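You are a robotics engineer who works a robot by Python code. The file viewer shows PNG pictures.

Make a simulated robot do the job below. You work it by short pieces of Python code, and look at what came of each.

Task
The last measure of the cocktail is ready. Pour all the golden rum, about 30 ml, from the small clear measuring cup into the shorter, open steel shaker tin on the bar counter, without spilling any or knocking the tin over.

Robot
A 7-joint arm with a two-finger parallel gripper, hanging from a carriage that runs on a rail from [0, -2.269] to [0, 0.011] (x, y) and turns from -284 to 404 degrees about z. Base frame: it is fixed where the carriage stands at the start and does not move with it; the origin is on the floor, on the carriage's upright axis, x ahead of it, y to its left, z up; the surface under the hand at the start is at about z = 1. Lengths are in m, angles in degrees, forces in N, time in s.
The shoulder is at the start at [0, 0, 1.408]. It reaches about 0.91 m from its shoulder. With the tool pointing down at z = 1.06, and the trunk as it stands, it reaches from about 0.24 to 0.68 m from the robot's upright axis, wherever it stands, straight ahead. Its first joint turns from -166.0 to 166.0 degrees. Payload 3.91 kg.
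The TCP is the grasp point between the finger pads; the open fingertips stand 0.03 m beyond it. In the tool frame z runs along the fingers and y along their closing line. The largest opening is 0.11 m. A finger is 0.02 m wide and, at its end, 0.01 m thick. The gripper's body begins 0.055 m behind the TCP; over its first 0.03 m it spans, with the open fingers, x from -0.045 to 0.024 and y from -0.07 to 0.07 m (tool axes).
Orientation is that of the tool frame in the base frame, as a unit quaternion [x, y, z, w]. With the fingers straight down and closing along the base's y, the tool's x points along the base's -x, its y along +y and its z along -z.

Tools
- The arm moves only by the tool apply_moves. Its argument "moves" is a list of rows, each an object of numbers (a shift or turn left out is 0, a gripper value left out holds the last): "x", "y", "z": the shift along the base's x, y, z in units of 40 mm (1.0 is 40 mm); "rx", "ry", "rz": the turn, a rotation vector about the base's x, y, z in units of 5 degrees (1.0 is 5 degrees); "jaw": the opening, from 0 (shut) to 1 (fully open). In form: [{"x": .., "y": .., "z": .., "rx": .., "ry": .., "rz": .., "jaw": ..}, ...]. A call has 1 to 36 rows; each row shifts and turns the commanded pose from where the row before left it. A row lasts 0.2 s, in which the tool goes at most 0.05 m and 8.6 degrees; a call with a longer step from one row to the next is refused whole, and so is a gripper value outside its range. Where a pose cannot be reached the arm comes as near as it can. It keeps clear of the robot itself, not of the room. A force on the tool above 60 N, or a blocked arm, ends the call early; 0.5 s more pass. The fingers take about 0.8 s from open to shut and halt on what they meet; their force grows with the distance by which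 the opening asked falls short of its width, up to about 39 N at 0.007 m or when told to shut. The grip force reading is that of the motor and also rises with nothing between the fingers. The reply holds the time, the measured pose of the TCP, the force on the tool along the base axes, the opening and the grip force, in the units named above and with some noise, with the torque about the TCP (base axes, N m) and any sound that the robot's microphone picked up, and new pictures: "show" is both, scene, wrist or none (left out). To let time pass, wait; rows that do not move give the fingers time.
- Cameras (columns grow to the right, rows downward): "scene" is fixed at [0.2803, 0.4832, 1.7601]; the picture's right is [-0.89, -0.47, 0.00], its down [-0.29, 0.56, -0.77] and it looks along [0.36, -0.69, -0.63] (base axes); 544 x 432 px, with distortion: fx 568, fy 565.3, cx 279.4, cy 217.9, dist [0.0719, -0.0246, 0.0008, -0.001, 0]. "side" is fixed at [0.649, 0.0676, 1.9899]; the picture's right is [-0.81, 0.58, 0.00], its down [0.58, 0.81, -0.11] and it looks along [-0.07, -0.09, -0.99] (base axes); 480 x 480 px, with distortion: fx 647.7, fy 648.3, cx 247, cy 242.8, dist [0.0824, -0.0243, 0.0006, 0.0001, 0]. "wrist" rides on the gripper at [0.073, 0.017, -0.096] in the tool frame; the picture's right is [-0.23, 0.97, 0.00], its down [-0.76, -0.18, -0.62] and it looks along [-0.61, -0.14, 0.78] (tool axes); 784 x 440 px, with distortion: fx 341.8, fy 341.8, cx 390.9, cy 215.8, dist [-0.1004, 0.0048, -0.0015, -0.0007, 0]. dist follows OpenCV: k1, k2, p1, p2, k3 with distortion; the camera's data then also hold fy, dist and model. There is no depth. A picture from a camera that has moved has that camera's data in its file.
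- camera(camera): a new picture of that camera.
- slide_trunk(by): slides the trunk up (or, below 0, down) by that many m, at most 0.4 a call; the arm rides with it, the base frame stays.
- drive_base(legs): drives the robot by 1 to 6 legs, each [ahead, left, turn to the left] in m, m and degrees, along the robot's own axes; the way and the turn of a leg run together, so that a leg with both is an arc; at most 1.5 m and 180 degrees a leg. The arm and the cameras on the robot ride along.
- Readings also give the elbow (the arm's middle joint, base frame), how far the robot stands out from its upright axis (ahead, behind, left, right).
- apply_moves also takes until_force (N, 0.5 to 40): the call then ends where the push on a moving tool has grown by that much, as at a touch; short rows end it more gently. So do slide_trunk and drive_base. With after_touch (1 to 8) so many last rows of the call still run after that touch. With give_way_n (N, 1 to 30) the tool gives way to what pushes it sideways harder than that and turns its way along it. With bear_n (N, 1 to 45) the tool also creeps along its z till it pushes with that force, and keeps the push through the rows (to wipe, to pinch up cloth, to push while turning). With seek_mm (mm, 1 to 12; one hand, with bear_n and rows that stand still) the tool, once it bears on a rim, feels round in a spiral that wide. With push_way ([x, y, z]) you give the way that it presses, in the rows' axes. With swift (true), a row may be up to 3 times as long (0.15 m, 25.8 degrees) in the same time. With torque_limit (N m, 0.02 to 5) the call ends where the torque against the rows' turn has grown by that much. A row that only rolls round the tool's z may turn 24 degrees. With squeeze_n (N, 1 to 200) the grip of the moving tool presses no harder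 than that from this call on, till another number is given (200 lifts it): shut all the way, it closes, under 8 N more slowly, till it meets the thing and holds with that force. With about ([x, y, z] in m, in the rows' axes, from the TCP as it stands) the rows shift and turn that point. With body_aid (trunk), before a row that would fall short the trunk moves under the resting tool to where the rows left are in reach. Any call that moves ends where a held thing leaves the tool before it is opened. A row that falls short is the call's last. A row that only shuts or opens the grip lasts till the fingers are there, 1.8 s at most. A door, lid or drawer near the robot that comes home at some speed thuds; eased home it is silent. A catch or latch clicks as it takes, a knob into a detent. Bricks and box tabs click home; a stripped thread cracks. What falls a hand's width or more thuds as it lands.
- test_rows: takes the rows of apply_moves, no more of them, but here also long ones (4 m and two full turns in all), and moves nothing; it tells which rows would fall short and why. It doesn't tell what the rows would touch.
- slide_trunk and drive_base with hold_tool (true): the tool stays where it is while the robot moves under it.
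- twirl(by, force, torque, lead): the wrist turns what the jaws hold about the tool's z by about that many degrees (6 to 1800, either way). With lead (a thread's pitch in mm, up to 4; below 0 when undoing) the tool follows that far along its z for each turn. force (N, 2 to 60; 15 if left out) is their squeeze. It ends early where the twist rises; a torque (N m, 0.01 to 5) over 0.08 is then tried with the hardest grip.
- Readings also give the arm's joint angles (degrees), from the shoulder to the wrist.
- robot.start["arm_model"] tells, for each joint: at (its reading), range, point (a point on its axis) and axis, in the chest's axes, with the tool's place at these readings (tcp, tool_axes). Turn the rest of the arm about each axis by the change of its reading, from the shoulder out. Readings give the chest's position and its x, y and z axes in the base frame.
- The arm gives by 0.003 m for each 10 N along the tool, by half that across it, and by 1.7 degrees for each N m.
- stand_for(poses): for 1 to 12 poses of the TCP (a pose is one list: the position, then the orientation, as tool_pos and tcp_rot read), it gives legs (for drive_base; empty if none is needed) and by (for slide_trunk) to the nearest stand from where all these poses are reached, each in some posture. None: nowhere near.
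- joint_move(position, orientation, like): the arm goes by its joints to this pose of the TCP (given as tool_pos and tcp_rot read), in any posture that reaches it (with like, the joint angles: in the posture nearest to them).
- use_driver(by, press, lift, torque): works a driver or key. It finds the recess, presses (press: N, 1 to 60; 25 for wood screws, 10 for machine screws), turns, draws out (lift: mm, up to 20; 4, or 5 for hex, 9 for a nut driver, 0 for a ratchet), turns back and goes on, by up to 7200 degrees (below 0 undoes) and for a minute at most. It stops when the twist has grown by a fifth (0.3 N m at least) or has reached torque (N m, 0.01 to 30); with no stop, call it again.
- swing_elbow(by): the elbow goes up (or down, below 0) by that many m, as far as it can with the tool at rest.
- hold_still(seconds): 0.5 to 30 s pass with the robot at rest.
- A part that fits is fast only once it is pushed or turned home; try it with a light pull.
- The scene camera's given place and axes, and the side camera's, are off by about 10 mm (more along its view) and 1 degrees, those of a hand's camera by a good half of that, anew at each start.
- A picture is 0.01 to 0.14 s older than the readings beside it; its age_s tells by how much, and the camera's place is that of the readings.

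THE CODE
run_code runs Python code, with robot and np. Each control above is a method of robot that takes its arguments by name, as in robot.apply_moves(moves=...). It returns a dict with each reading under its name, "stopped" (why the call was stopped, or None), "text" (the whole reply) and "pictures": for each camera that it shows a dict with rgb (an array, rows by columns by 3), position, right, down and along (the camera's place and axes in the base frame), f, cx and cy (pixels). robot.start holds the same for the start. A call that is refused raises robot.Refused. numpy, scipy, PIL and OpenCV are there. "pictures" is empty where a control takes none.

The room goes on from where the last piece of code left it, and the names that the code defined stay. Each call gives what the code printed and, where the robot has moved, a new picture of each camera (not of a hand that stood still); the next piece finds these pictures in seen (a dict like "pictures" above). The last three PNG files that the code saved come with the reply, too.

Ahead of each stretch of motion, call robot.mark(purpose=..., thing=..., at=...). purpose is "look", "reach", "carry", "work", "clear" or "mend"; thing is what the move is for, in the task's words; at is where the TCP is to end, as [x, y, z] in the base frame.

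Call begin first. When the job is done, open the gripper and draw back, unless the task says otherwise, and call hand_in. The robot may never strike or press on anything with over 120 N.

Request:
begin()

```text
The code runs in /workdir/runs/start0.
time_s: 0.0
tool_pos: [0.3926, -0.068, 1.3697]
tcp_rot: [0.0, 1.0, 0.0, 0.0]
wrist_force: [0.9, 0.1, 0.4]
moment: [0.01, -0.04, -0.01]
opening: 0.1099
finger_force: 0.1
joint angles: [67.7, 99.1, -68.8, 116.6, -71.9, 104.5, -127.2]
elbow: [0.1644, -0.3099, 1.4749]
trunk travel left (down, up): [-0.41, 0.17]
robot x, y, heading: [-0.0003, -0.0036, -0.3]
stands out: [0.447, 0.094, 0.094, 0.38]
chest position: [-0.0, -0.0001, 1.408]
chest axes: [[1.0, 0.0, 0.0], [0.0, 1.0, 0.0], [0.0, 0.0, 1.0]]
at 0 s; pictures: scene, wrist, side
```

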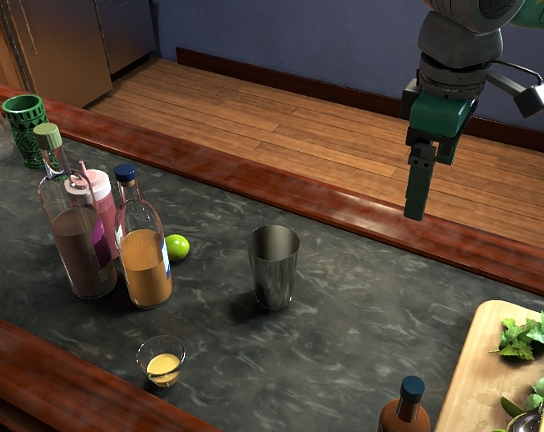

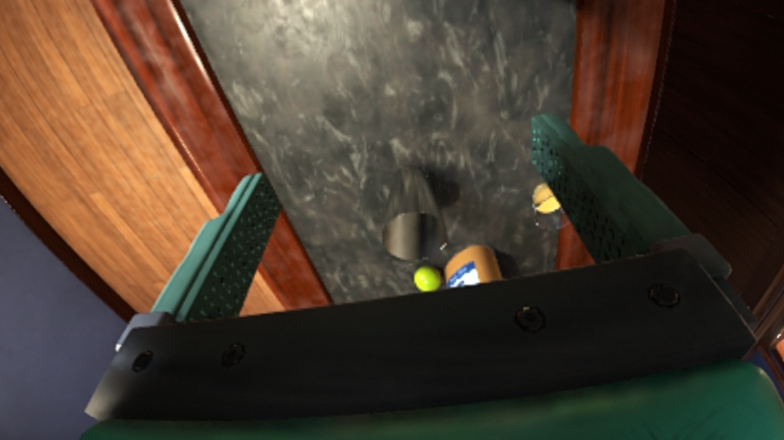

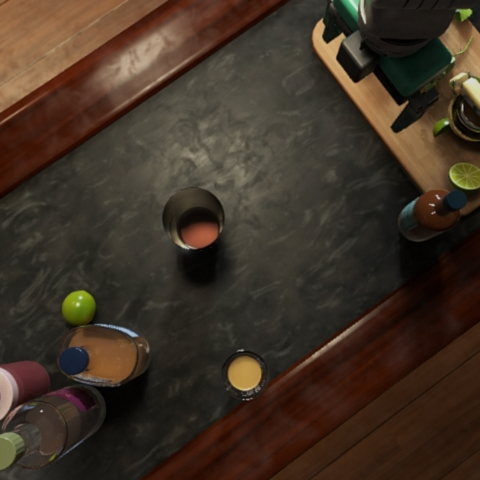

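```python
import cv2
from PIL import Image
S=robot.start
print(S.keys())
print(S['arm_model'])
for k,p in S['pictures'].items():
    print(k,{a:b for a,b in p.items() if a!='rgb'})
def crop(p,box,s,name):
    im=Image.fromarray(p['rgb']).crop(box); im=im.resize((im.width*s,im.height*s),Image.BICUBIC); im.save(name)
P=S['pictures']
crop(P['scene'],(120,310,210,400),10,'a.png')
crop(P['side'],(200,330,290,420),10,'b.png')
crop(P['scene'],(225,210,325,320),8,'c.png')
```

```text
dict_keys(['stopped', 'text', 'time_s', 'tool_pos', 'tcp_rot', 'wrist_force', 'moment', 'opening', 'finger_force', 'joint angles', 'elbow', 'trunk travel left (down, up)', 'robot x, y, heading', 'stands out', 'chest position', 'chest axes', 'pictures', 'arm_model'])
{'at': [67.74, 99.06, -68.76, 116.55, -71.91, 104.46, -127.18], 'range': [[-164.0, 164.0], [-66.0, 124.0], [-147.0, 147.0], [2.0, 147.0], [-164.0, 164.0], [-115.0, 115.0], [-172.0, 172.0]], 'point': [[0.0, 0.0, 0.1028], [0.0, 0.0, 0.0], [0.0399, -0.0975, 0.0168], [0.1646, -0.3098, 0.0694], [0.2557, -0.2486, 0.1082], [0.3927, -0.0679, 0.1667], [0.3927, -0.0679, 0.0967]], 'axis': [[0.0, 0.0, -1.0], [-0.9255, -0.3788, 0.0], [0.3741, -0.9139, 0.1574], [-0.3909, -0.0014, 0.9204], [0.585, 0.7716, 0.2497], [-0.7968, 0.6042, -0.0001], [0.0001, 0.0, -1.0]], 'slides': [False, False, False, False, False, False, False], 'tcp': [0.3927, -0.0679, -0.0383], 'tool_axes': [[-1.0, -0.0001, -0.0001], [-0.0001, 1.0, 0.0], [0.0001, 0.0, -1.0]]}
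scene {'position': array([0.2803, 0.4832, 1.7601]), 'right': array([-0.8852, -0.4652,  0.    ]), 'down': array([-0.2946,  0.5605, -0.774 ]), 'along': array([ 0.3601, -0.6851, -0.6332]), 'f': 568.0, 'cx': 279.4, 'cy': 217.9, 'fy': 565.3, 'dist': array([ 0.0719, -0.0246,  0.0008, -0.001 ,  0.    ]), 'model': 'radial', 'age_s': 0.119}
wrist {'position': array([ 0.3199, -0.0507,  1.4648]), 'right': array([2.259e-01, 9.742e-01, 7.000e-04]), 'down': array([ 0.7619, -0.1771,  0.6231]), 'along': array([ 0.6071, -0.1402, -0.7822]), 'f': 341.8, 'cx': 390.9, 'cy': 215.8, 'fy': 341.8, 'dist': array([-0.1004,  0.0048, -0.0015, -0.0007,  0.    ]), 'model': 'radial', 'age_s': 0.13}
side {'position': array([0.649 , 0.0676, 1.9899]), 'right': array([-0.8115,  0.5843,  0.    ]), 'down': array([ 0.5807,  0.8065, -0.1116]), 'along': array([-0.0652, -0.0906, -0.9938]), 'f': 647.7, 'cx': 247.0, 'cy': 242.8, 'fy': 648.3, 'dist': array([ 0.0824, -0.0243,  0.0006,  0.0001,  0.    ]), 'model': 'radial', 'age_s': 0.108}
at 0 s; pictures: a.png, b.png, c.png
```

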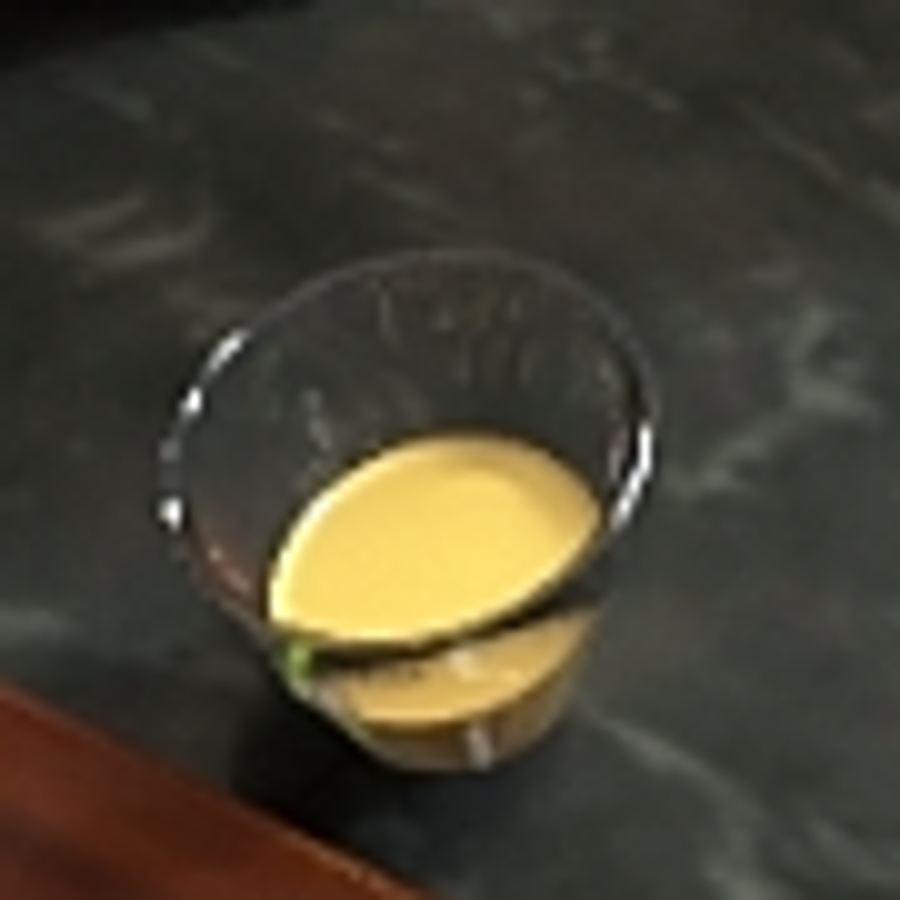

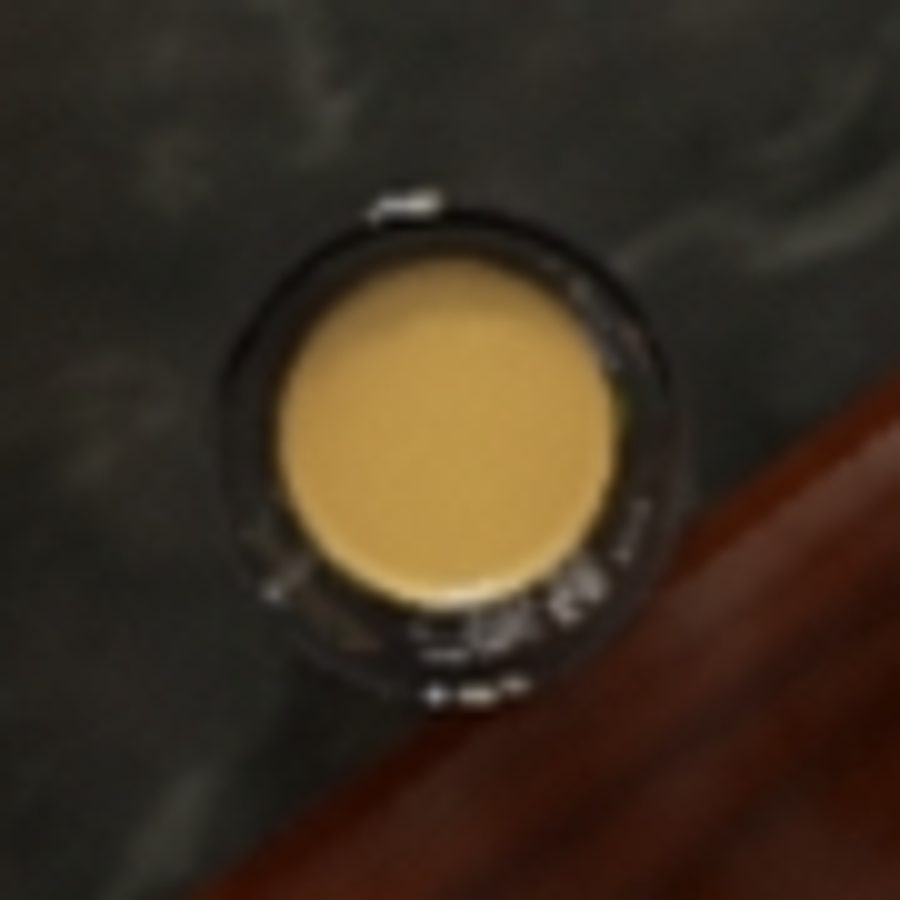

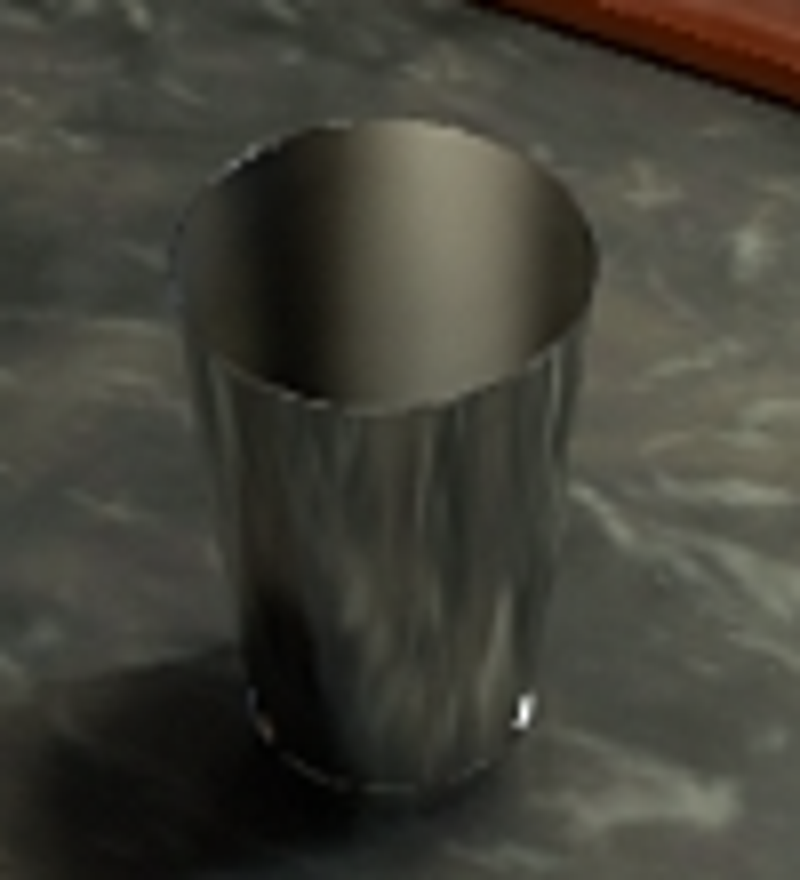

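```python
def avg(cam,n=6):
    ps=[robot.camera(camera=cam) for _ in range(n)]
    ps=[(p['pictures'][cam] if 'pictures' in p else p) for p in ps]
    q=dict(ps[-1]); q['rgb']=np.mean([p['rgb'].astype(float) for p in ps],0).round().astype(np.uint8); return q
P0={k:avg(k) for k in ['scene','side','wrist']}
def cropg(p,box,s,name,g=0.65):
    a=(255*(p['rgb']/255.)**g).astype(np.uint8)
    im=Image.fromarray(a).crop(box); im=im.resize((int(im.width*s),int(im.height*s)),Image.BICUBIC); im.save(name)
cropg(P0['side'],(150,175,240,265),10,'a.png')
cropg(P0['wrist'],(370,150,590,300),5,'b.png')
cropg(P0['side'],(0,0,480,480),2,'c.png')
```

```text
at 0 s; pictures: a.png, b.png, c.png
```

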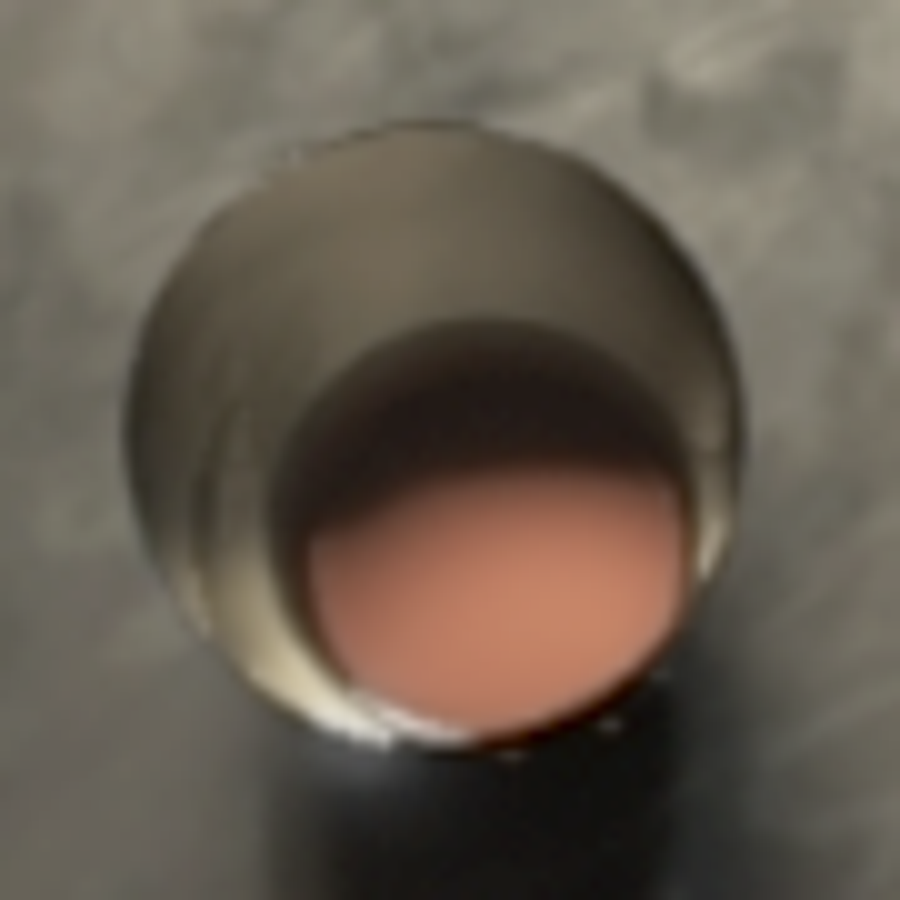

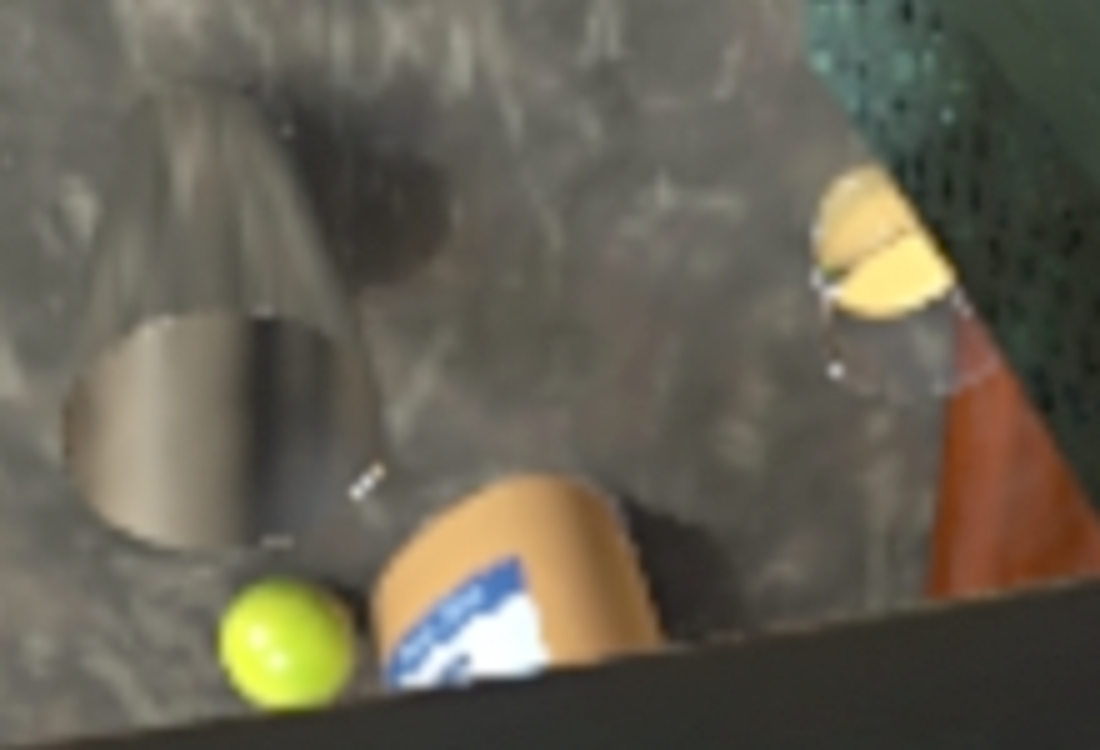

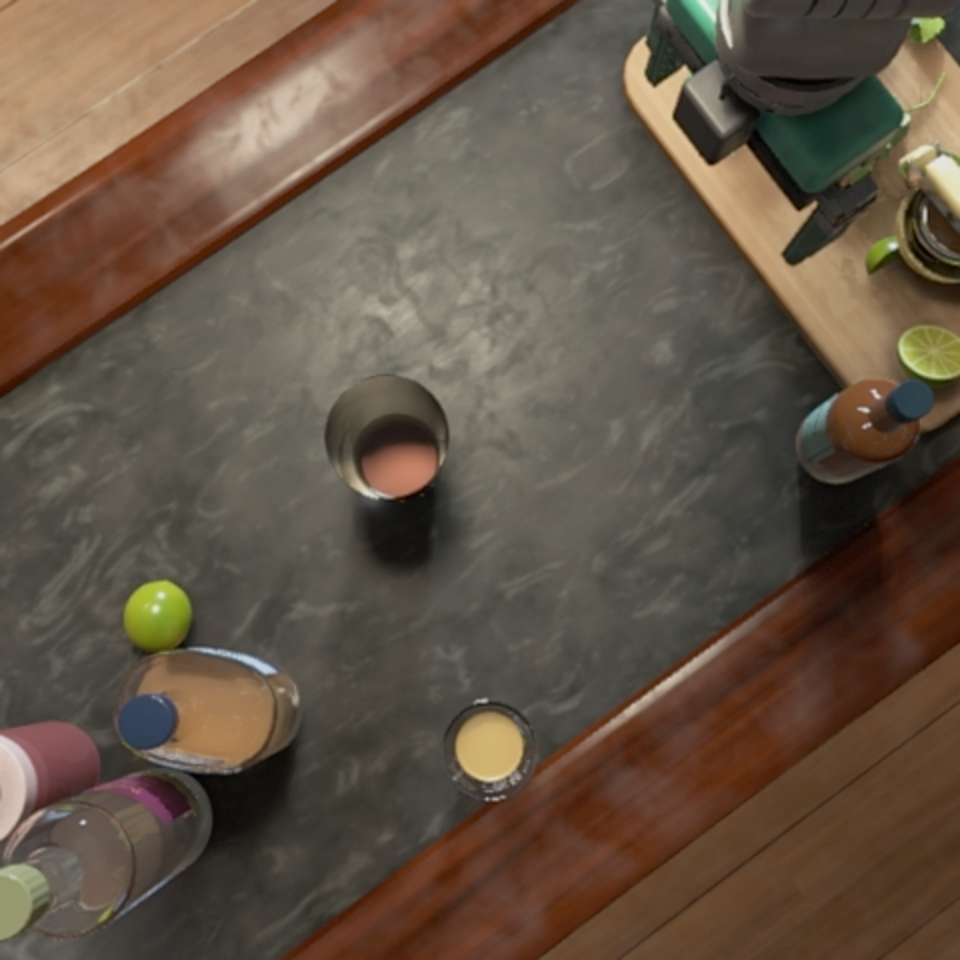

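```python
from scipy.optimize import least_squares
from scipy.spatial.transform import Rotation as Rot
def KM(p): return np.array([[p['f'],0,p['cx']],[0,p.get('fy',p['f']),p['cy']],[0,0,1.]])
def RM(p): return np.array([p['right'],p['down'],p['along']])
def ray(p,uv):
    n=cv2.undistortPoints(np.array(uv,float).reshape(-1,1,2),KM(p),np.array(p['dist'])).reshape(-1,2)
    d=np.c_[n,np.ones(len(n))]@RM(p); return d/np.linalg.norm(d,axis=1)[:,None]
def proj(p,X):
    c=(np.atleast_2d(X)-p['position'])@RM(p).T
    return cv2.projectPoints(c.reshape(-1,1,3).astype(float),np.zeros(3),np.zeros(3),KM(p),np.array(p['dist']))[0].reshape(-1,2)
def onz(p,uv,z):
    d=ray(p,uv); return p['position']+d*((z-p['position'][2])/d[:,2])[:,None]
def tri(obs):
    A=np.zeros((3,3));b=np.zeros(3)
    for p,uv in obs:
        d=ray(p,uv)[0];M=np.eye(3)-np.outer(d,d);A+=M;b+=M@p['position']
    X=np.linalg.solve(A,b); return X,[ (proj(p,X)[0]-np.array(uv).ravel()).round(1) for p,uv in obs]
def un(pts,o,s): return np.array(pts,float)/s+np.array(o)-0.5
np.set_printoptions(precision=4,suppress=True)
tin={'scene':un([(390,119),(598,255),(172,270),(380,412),(250,155),(540,165),(230,368),(540,352)],(225,210),8),
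 'side':un([(430,121),(125,430),(745,440),(450,755),(215,210),(650,210),(215,650),(660,670)],(150,175),10),
 'wrist':un([(62,430),(220,312),(385,440),(210,552),(110,340),(335,340),(105,515),(355,495)],(370,150),5)}
cup={'scene':un([(460,249),(658,420),(165,480),(360,665),(235,340),(600,300),(210,585),(570,585)],(120,310),10),
 'side':un([(420,198),(212,450),(693,450),(460,705),(275,598),(275,280),(620,275),(630,630)],(200,330),10),
 'wrist':un([(835,372),(822,300),(910,398),(995,365),(960,285),(880,248)],(370,150),5)}
def fitc(obs,Ps,x0):
    def f(x):
        return np.concatenate([np.linalg.norm(onz(Ps[k],uv,x[2])[:,:2]-x[:2],axis=1)-x[3] for k,uv in obs.items()])
    r=least_squares(f,x0); return r.x,np.sqrt(np.mean(r.fun**2))
import itertools
for nm,o,x0 in [('tin',tin,[.63,-.08,1.13,.04]),('cup',cup,[.7,.13,1.06,.035])]:
    print(nm,fitc(o,P0,x0))
    for a,b in itertools.combinations(o,2): print('  ',a,b,fitc({a:o[a],b:o[b]},P0,x0))
print('lime',tri([(P0['scene'],(175.5,247)),(P0['side'],(78.5,307.5)),(P0['wrist'],(427,278.5))]))
print('cap',tri([(P0['scene'],(125,170)),(P0['side'],(72,360))]))
print('cap2',tri([(P0['scene'],(413,384)),(P0['side'],(455.5,200))]))
print('cap3',tri([(P0['scene'],(45,128)),(P0['side'],(3,452))]))
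cropg(P0['scene'],(0,0,544,432),2,'a.png')
cropg(P0['scene'],(120,310,210,400),10,'b.png')
cropg(P0['wrist'],(0,0,784,440),1.6,'c.png')
```

```text
tin (array([ 0.61  , -0.0903,  1.1593,  0.044 ]), np.float64(0.014514262441729011))
   scene side (array([ 0.614 , -0.0845,  1.1727,  0.044 ]), np.float64(0.014573622561772354))
   scene wrist (array([ 0.5869, -0.087 ,  1.1776,  0.0397]), np.float64(0.006143927601826285))
   side wrist (array([ 0.6315, -0.0862,  1.1184,  0.0437]), np.float64(0.0032410260325547195))
cup (array([0.6823, 0.1149, 1.0757, 0.0351]), np.float64(0.011972698504149398))
   scene side (array([0.6816, 0.1177, 1.0868, 0.0365]), np.float64(0.012210513457844432))
   scene wrist (array([0.6697, 0.108 , 1.084 , 0.0323]), np.float64(0.004988179752732308))
   side wrist (array([0.7009, 0.1299, 1.0464, 0.0334]), np.float64(0.005268507049465687))
lime (array([ 0.8214, -0.0985,  1.0465]), [array([-9.8,  7.2]), array([  4.6, -15.2]), array([-0.8,  6.4])])
cap (array([ 0.8142, -0.0138,  1.287 ]), [array([-11.5,   0.3]), array([  4.5, -15. ])])
cap2 (array([0.3415, 0.0918, 1.2072]), [array([-19.2,   3.7]), array([  8.2, -16.1])])
cap3 (array([0.8972, 0.0279, 1.3568]), [array([-9.7, -0.7]), array([  4. , -13.6])])
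at 0 s; pictures: a.png, b.png, c.png
```

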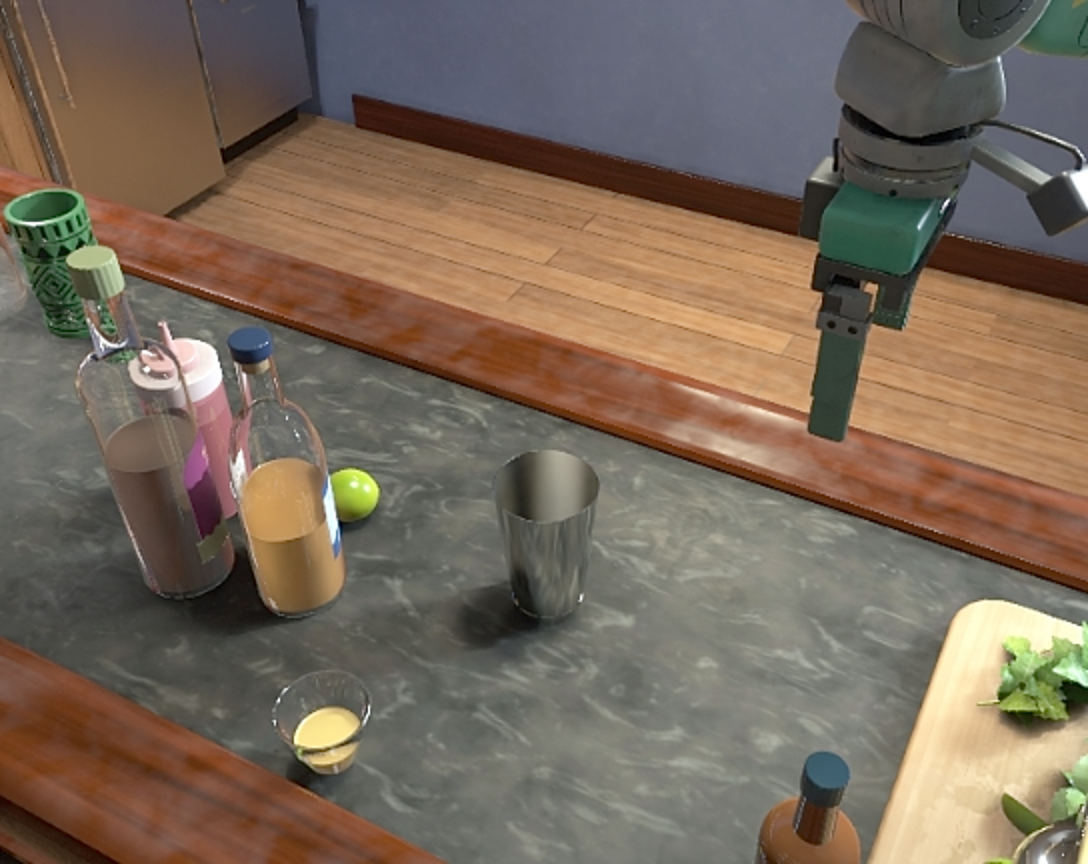

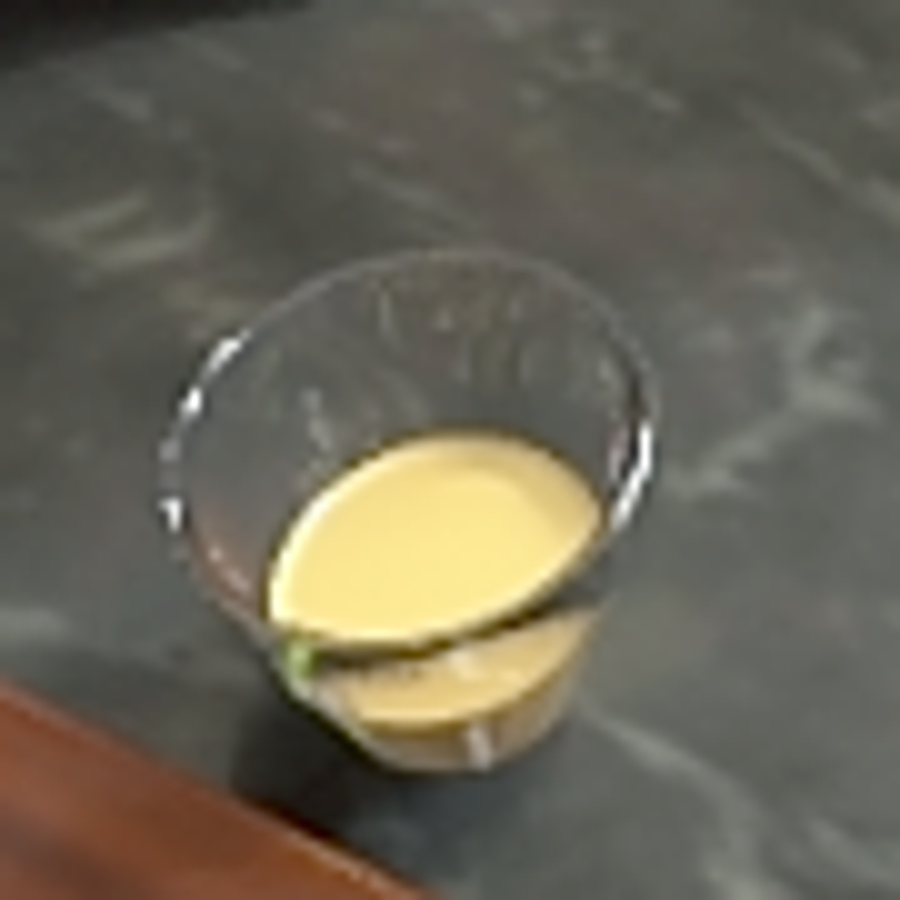

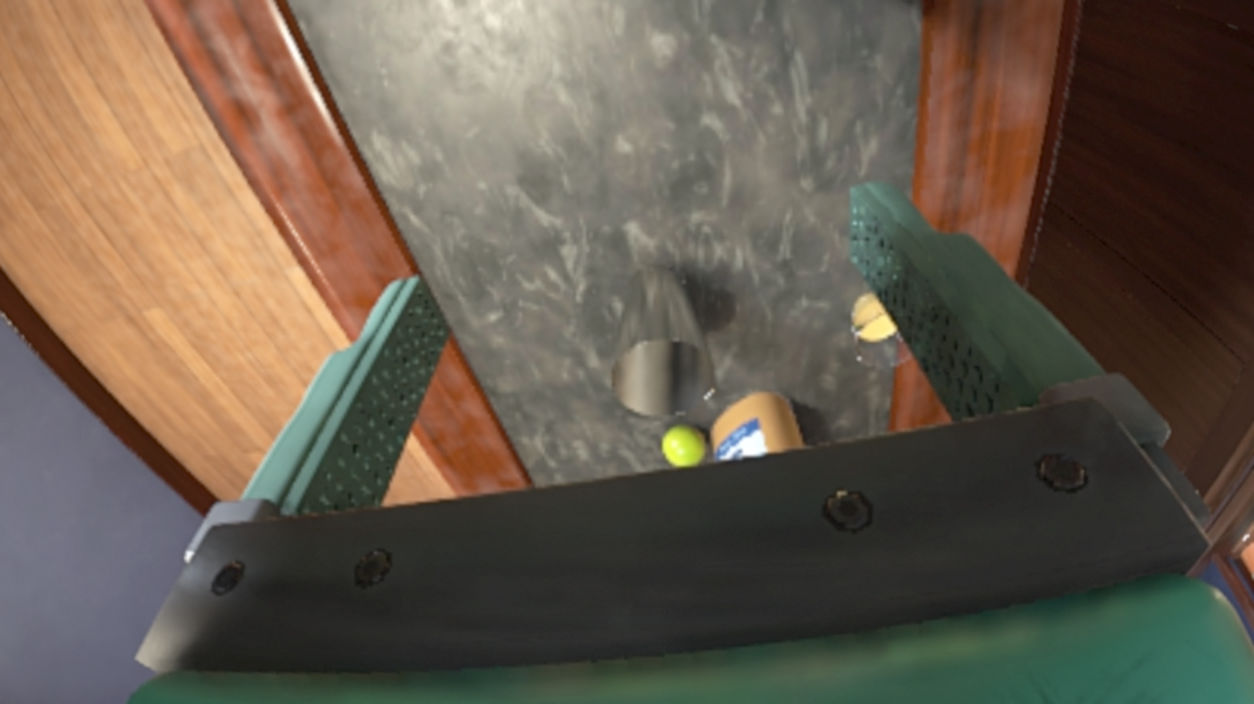

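```python
def ortho(p,z=1.0,xr=(0.3,0.95),yr=(-0.36,0.26),res=0.001):
    xs=np.arange(xr[0],xr[1],res);ys=np.arange(yr[0],yr[1],res)
    X,Y=np.meshgrid(xs,ys);W=np.c_[X.ravel(),Y.ravel(),np.full(X.size,z)]
    c=(W-p['position'])@RM(p).T
    x=c[:,0]/c[:,2];y=c[:,1]/c[:,2];r2=x*x+y*y;k1,k2,p1,p2,k3=p['dist']
    s=1+k1*r2+k2*r2*r2
    u=p['f']*(x*s+2*p1*x*y+p2*(r2+2*x*x))+p['cx'];v=p['fy']*(y*s+p1*(r2+2*y*y)+2*p2*x*y)+p['cy']
    bad=(c[:,2]<0.01)|(r2>3.2);u[bad]=-10
    u=u.reshape(X.shape).astype(np.float32);v=v.reshape(X.shape).astype(np.float32)
    return cv2.remap(p['rgb'],u,v,cv2.INTER_CUBIC),u,v
O={k:ortho(P0[k]) for k in P0}
Image.fromarray((255*(np.hstack([O[k][0] for k in O])/255.)**0.7).astype(np.uint8)).save('a.png')
cropg(P0['side'],(310,0,460,150),6,'b.png')
cropg(P0['scene'],(385,110,485,230),8,'c.png')
```

```text
at 0 s; pictures: a.png, b.png, c.png
```

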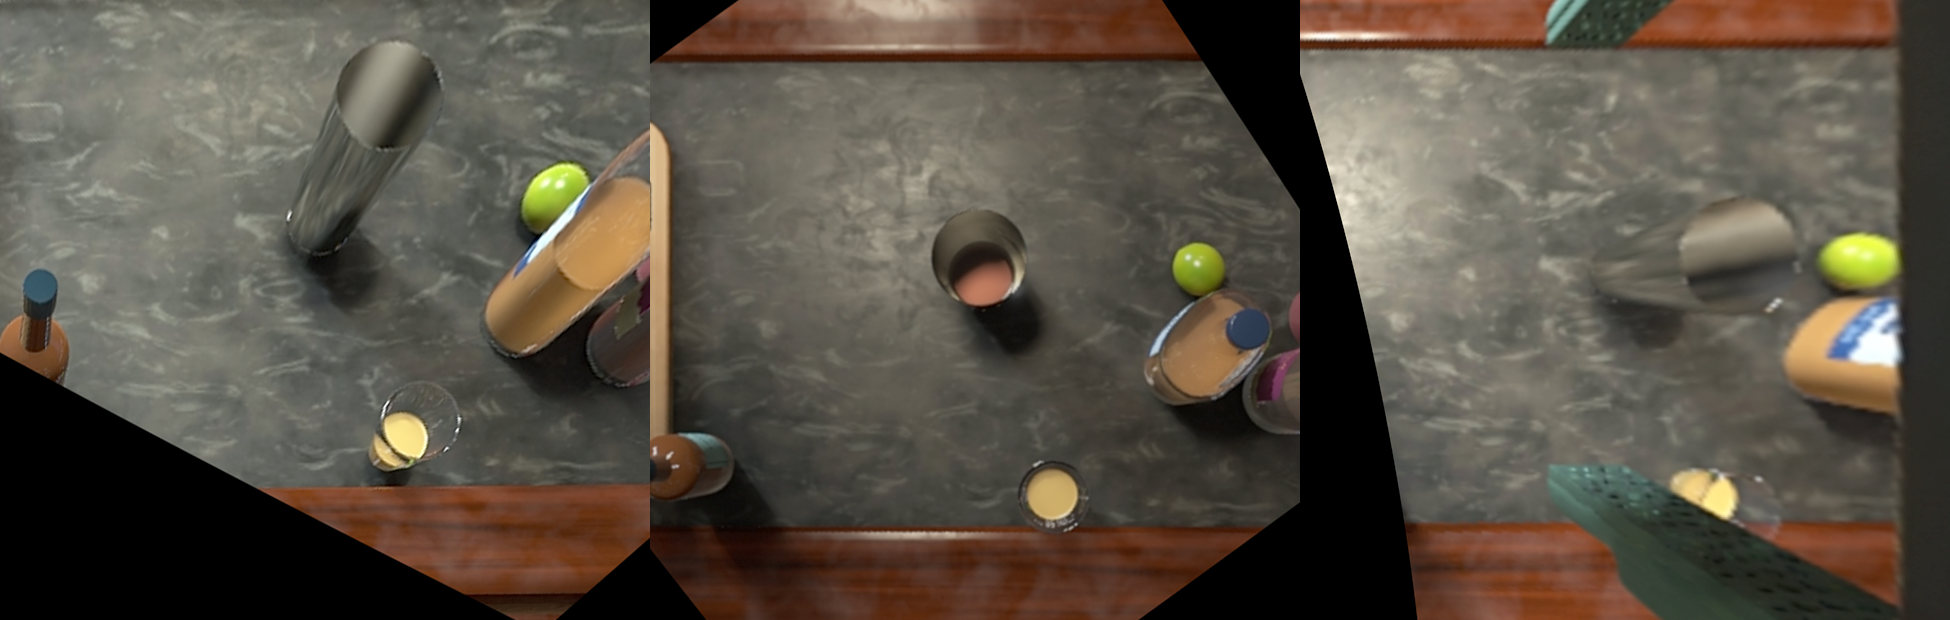

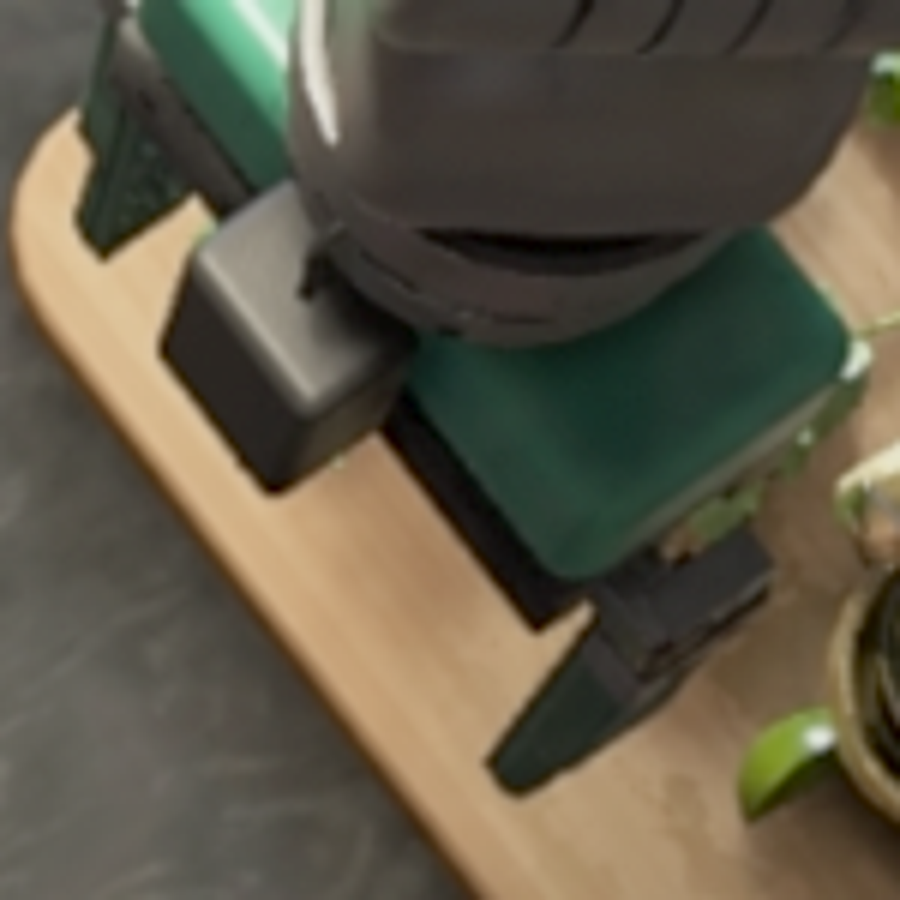

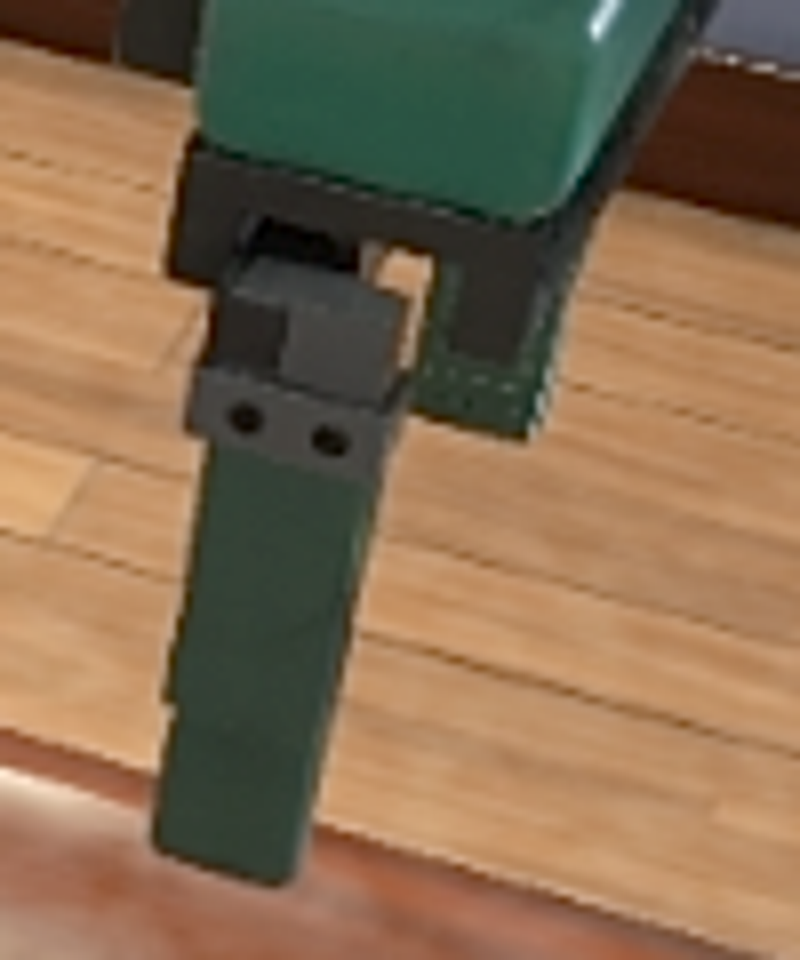

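```python
def hp(im):
    g=np.log(im.astype(np.float32).mean(2)+8)
    return cv2.GaussianBlur(g,(0,0),1.5)-cv2.GaussianBlur(g,(0,0),7)
def okmask(im):
    a=im.astype(np.float32); sat=(a.max(2)-a.min(2))/(a.max(2)+1)
    return ((cv2.blur(sat,(3,3))<0.3)&(a.mean(2)>12)).astype(np.uint8)
def match(pa,pb,z=1.0,sr=70,w=24,step=24,th=0.55,raw=None):
    A,ua,va=ortho(pa,z);B,ub,vb=ortho(pb,z);ha,hb=hp(A),hp(B)
    ma=cv2.erode(okmask(A),np.ones((2*w+13,2*w+13),np.uint8));mb=cv2.erode(okmask(B),np.ones((2*w+9,2*w+9),np.uint8))
    out=[]
    for i in range(w,A.shape[0]-w,step):
        for j in range(w,A.shape[1]-w,step):
            if not ma[i,j]: continue
            t=ha[i-w:i+w+1,j-w:j+w+1]
            if t.std()>0.09: continue
            i0,j0=max(0,i-w-sr),max(0,j-w-sr)
            r=cv2.matchTemplate(hb[i0:i+w+sr+1,j0:j+w+sr+1],t,cv2.TM_CCOEFF_NORMED)
            _,m,_,(x,y)=cv2.minMaxLoc(r)
            if m<th or x in(0,r.shape[1]-1) or y in (0,r.shape[0]-1): continue
            if not mb[i0+y+w,j0+x+w]: continue
            dx=.5*(r[y,x-1]-r[y,x+1])/(r[y,x-1]-2*m+r[y,x+1]);dy=.5*(r[y-1,x]-r[y+1,x])/(r[y-1,x]-2*m+r[y+1,x])
            c=(float(j0+x+w+dx),float(i0+y+w+dy))
            out.append([ua[i,j],va[i,j],cv2.getRectSubPix(ub,(1,1),c)[0,0],cv2.getRectSubPix(vb,(1,1),c)[0,0],j,i,c[0],c[1],m])
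    out=np.array(out,float)
    if len(out)<6: return np.zeros((0,9))
    H,inl=cv2.findHomography(out[:,4:6],out[:,6:8],cv2.RANSAC,1.5)
    print(len(out),inl.sum()); return out[inl.ravel()>0]
M1=match(P0['side'],P0['scene']);M2=match(P0['side'],P0['wrist'])
cropg(P0['wrist'],(225,160,295,230),10,'a.png');cropg(P0['wrist'],(515,100,585,170),10,'b.png')
T0=np.array(S['tool_pos']);R0=Rot.from_quat(S['tcp_rot'])
for k in P0:
    print(k)
    for sx in(-1,1):
        for y in(-.065,-.055,.055,.065): print(sx,y,proj(P0[k],T0+R0.apply([sx*.01,y,.03])))
```

```text
154 149
122 113
scene
-1 -0.065 [[418.2654 174.5186]]
-1 -0.055 [[415.8969 178.4991]]
-1 0.055 [[386.6938 227.7102]]
-1 0.065 [[383.7124 232.7485]]
1 -0.065 [[433.6863 178.672 ]]
1 -0.055 [[431.4356 182.7348]]
1 0.055 [[403.6648 233.0295]]
1 0.065 [[400.8277 238.1857]]
side
-1 -0.065 [[326.5631  19.2899]]
-1 -0.055 [[332.2604  26.847 ]]
-1 0.055 [[395.9537 110.6556]]
-1 0.065 [[401.8542 118.355 ]]
1 -0.065 [[342.1115   8.2613]]
1 -0.055 [[347.8208  15.8016]]
1 0.055 [[411.6812  99.4125]]
1 0.065 [[417.6    107.0924]]
wrist
-1 -0.065 [[260.8639 214.9524]]
-1 -0.055 [[280.0156 211.1763]]
-1 0.055 [[521.0038 164.8561]]
-1 0.065 [[544.391  160.4816]]
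1 -0.065 [[240.7165 180.2515]]
1 -0.055 [[260.9942 175.6806]]
1 0.055 [[520.7656 121.4311]]
1 0.065 [[546.1087 116.576 ]]
at 0 s; pictures: a.png, b.png
```

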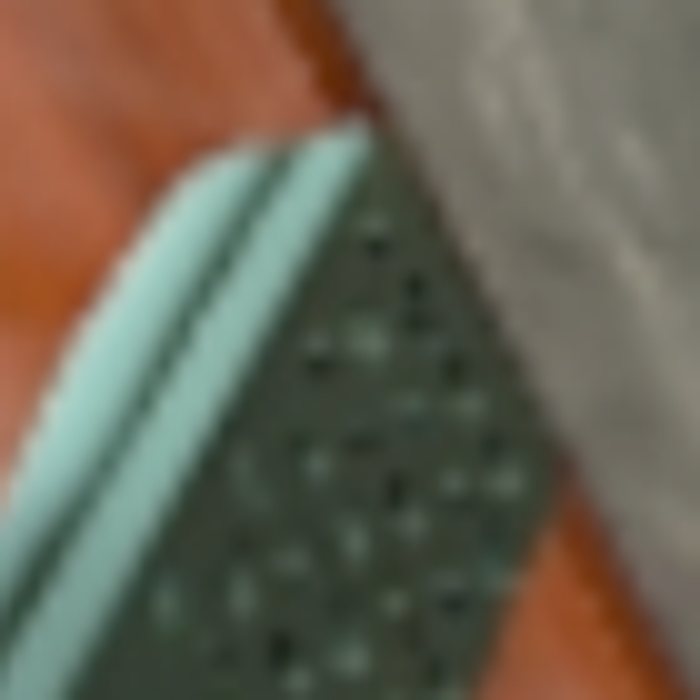

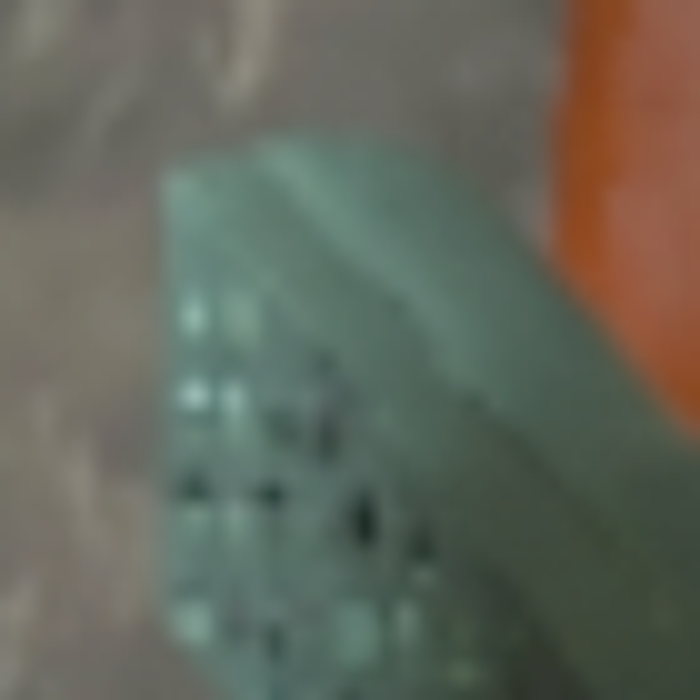

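```python
views={'scene':P0['scene'],'side':P0['side'],'w0':P0['wrist']}
pairs=[('side','scene',M1),('side','w0',M2)]
def W(T,R,p): return np.array(T)+R.apply(p)
known=[('w0',W(T0,R0,[.01,-.055,.03]),(261.3,171.3),1.5),('w0',W(T0,R0,[-.01,-.055,.03]),(281.5,206.5),1.5),
('w0',W(T0,R0,[.01,.055,.03]),(530.8,116),1.5),('w0',W(T0,R0,[-.01,.055,.03]),(530.8,162),1.5),
('scene',W(T0,R0,[-.01,.064,.0295]),(403.3,215.8),1),('scene',W(T0,R0,[.01,.064,.0295]),(421.4,220.8),1),('scene',W(T0,R0,[.01,-.055,.03]),(450.5,164.5),1),
('side',W(T0,R0,[-.01,-.055,.03]),(326.7,42.8),1),('side',W(T0,R0,[-.01,.055,.03]),(390.5,127),1)]
circ={'tin':{'scene':tin['scene'],'side':tin['side'],'w0':tin['wrist']},'cup':{'scene':cup['scene'],'side':cup['side'],'w0':cup['wrist']}}
def corr(p,d):
    q=dict(p);R=RM(p);q['position']=p['position']+d[:3]@R
    R2=Rot.from_rotvec(d[3:6]).as_matrix()@R;q['right'],q['down'],q['along']=R2;return q
def cams(x): return {k:corr(p,x[0:6] if k=='scene' else x[6:12] if k=='side' else x[12:18]) for k,p in views.items()}
def res(x):
    C=cams(x);r=[]
    sg=np.array([.008,.008,.015,.012,.012,.012])
    r+= [x[0:6]/sg,x[6:12]/sg,x[12:18]/(sg*.55),[(x[18]-1)/.01]]
    for a,b,M in pairs:
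        r.append(((proj(C[b],onz(C[a],M[:,:2],x[18]))-M[:,2:4])/0.6).ravel())
    for k,X,uv,s in known: r.append((proj(C[k],X)[0]-uv)/s)
    for n,o in zip(['tin','cup'],[19,23]):
        c=x[o:o+4]
        for k,uv in circ[n].items(): r.append((np.linalg.norm(onz(C[k],uv,c[2])[:,:2]-c[:2],axis=1)-c[3])/.001)
    return np.concatenate(r)
x0=np.r_[np.zeros(18),1,.62,-.08,1.14,.042,.69,.12,1.06,.034]
sol=least_squares(res,x0,loss='soft_l1',x_scale=0.01);x=sol.x
sd=np.sqrt(np.diag(np.linalg.inv(sol.jac.T@sol.jac)))
print(x[:18].reshape(3,6),x[18:],sd[18:],np.sqrt(np.mean(sol.fun**2)))
C=cams(x)
for k,X,uv,s in known: print(k,proj(C[k],X)[0]-uv)
print('lime',tri([(C['scene'],(175.5,247)),(C['side'],(78.5,307.5)),(C['w0'],(427,278.5))]))
print('cap',tri([(C['scene'],(125,170)),(C['side'],(72,360))]))
print('cap2',tri([(C['scene'],(413,384)),(C['side'],(455.5,200))]))
print('cap3',tri([(C['scene'],(45,128)),(C['side'],(3,452))]))
```

```text
[[-0.0094  0.0067  0.0185  0.0192  0.0124 -0.0007]
 [ 0.0012 -0.0095 -0.0051 -0.0085 -0.005  -0.0001]
 [-0.0022  0.0005  0.005   0.0037 -0.0009  0.0018]] [ 1.0032  0.6175 -0.0906  1.1365  0.0419  0.685   0.1219  1.0614  0.0345] [0.0027 0.0017 0.0012 0.0018 0.0004 0.0023 0.0017 0.0024 0.0004] 1.0321714650256004
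w0 [0.0276 0.181 ]
w0 [-0.6057  1.8907]
w0 [ 0.3812 -0.4165]
w0 [-0.3238 -1.1421]
scene [-0.1203 -0.4901]
scene [-0.3427  0.024 ]
scene [0.7873 0.539 ]
side [0.1764 1.2383]
side [-0.5755 -0.1633]
lime (array([ 0.8281, -0.0988,  1.027 ]), [array([-0.6, -0.2]), array([ 0.4, -0.3]), array([-0.2, -0.2])])
cap (array([ 0.8233, -0.0173,  1.2534]), [array([-0.3,  0. ]), array([ 0.1, -0.3])])
cap2 (array([0.3394, 0.0929, 1.1932]), [array([-0.5,  0.1]), array([ 0.1, -0.4])])
cap3 (array([0.9103, 0.0252, 1.323 ]), [array([0.4, 0. ]), array([-0.2,  0.6])])
at 0 s; pictures: none, as the robot has not moved
```

```python
ZC=x[18];TIN=x[19:23].copy();CUP=x[23:27].copy()
ims=[]
for k in ['scene','side']:
    im=ortho(C[k],CUP[2],(CUP[0]-.06,CUP[0]+.06-1e-6),(CUP[1]-.06,CUP[1]+.06-1e-6),0.00015)[0]
    im=(255*(im/255.)**0.55).astype(np.uint8).copy()
    for a in np.arange(0,360,10): cv2.circle(im,(int(400+CUP[3]/.00015*np.cos(np.radians(a))),int(400+CUP[3]/.00015*np.sin(np.radians(a)))),2,(0,255,255),-1)
    ims.append(im)
Image.fromarray(np.hstack(ims)).save('a.png')
def fitzr(p,uv,c,z0=None):
    if z0 is None:
        r=least_squares(lambda v:np.linalg.norm(onz(p,uv,v[0])[:,:2]-c[:2],axis=1)-v[1],[1.03,.02]);return r.x
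    return np.linalg.norm(onz(p,uv,z0)[:,:2]-c[:2],axis=1)
print('liquid',fitzr(C['scene'],un([(460,430),(270,600),(600,515),(400,725),(340,478),(540,680),(550,460)],(120,310),10),CUP))
print('base',fitzr(C['scene'],un([(430,774),(500,765),(380,758),(550,730)],(120,310),10),CUP,ZC))
print('tinbase',fitzr(C['scene'],un([(390,792),(300,770),(490,765)],(225,210),8),TIN,ZC))
print('rail', onz(C['side'],[(270,383),(400,288)],ZC), onz(C['scene'],[(100,370),(200,421)],ZC),onz(C['scene'],[(100,370),(200,421)],ZC+.01),onz(C['w0'],[(572,100),(557,260)],ZC))
```

```text
liquid [1.0301 0.0248]
base [0.016  0.016  0.0169 0.016 ]
tinbase [0.0221 0.0252 0.0255]
rail [[0.6644 0.1582 1.0032]
 [0.4199 0.1591 1.0032]] [[0.7824 0.157  1.0032]
 [0.6    0.1567 1.0032]] [[0.7758 0.1613 1.0132]
 [0.5958 0.161  1.0132]] [[0.536  0.1575 1.0032]
 [0.8646 0.1595 1.0032]]
at 0 s; pictures: a.png
```

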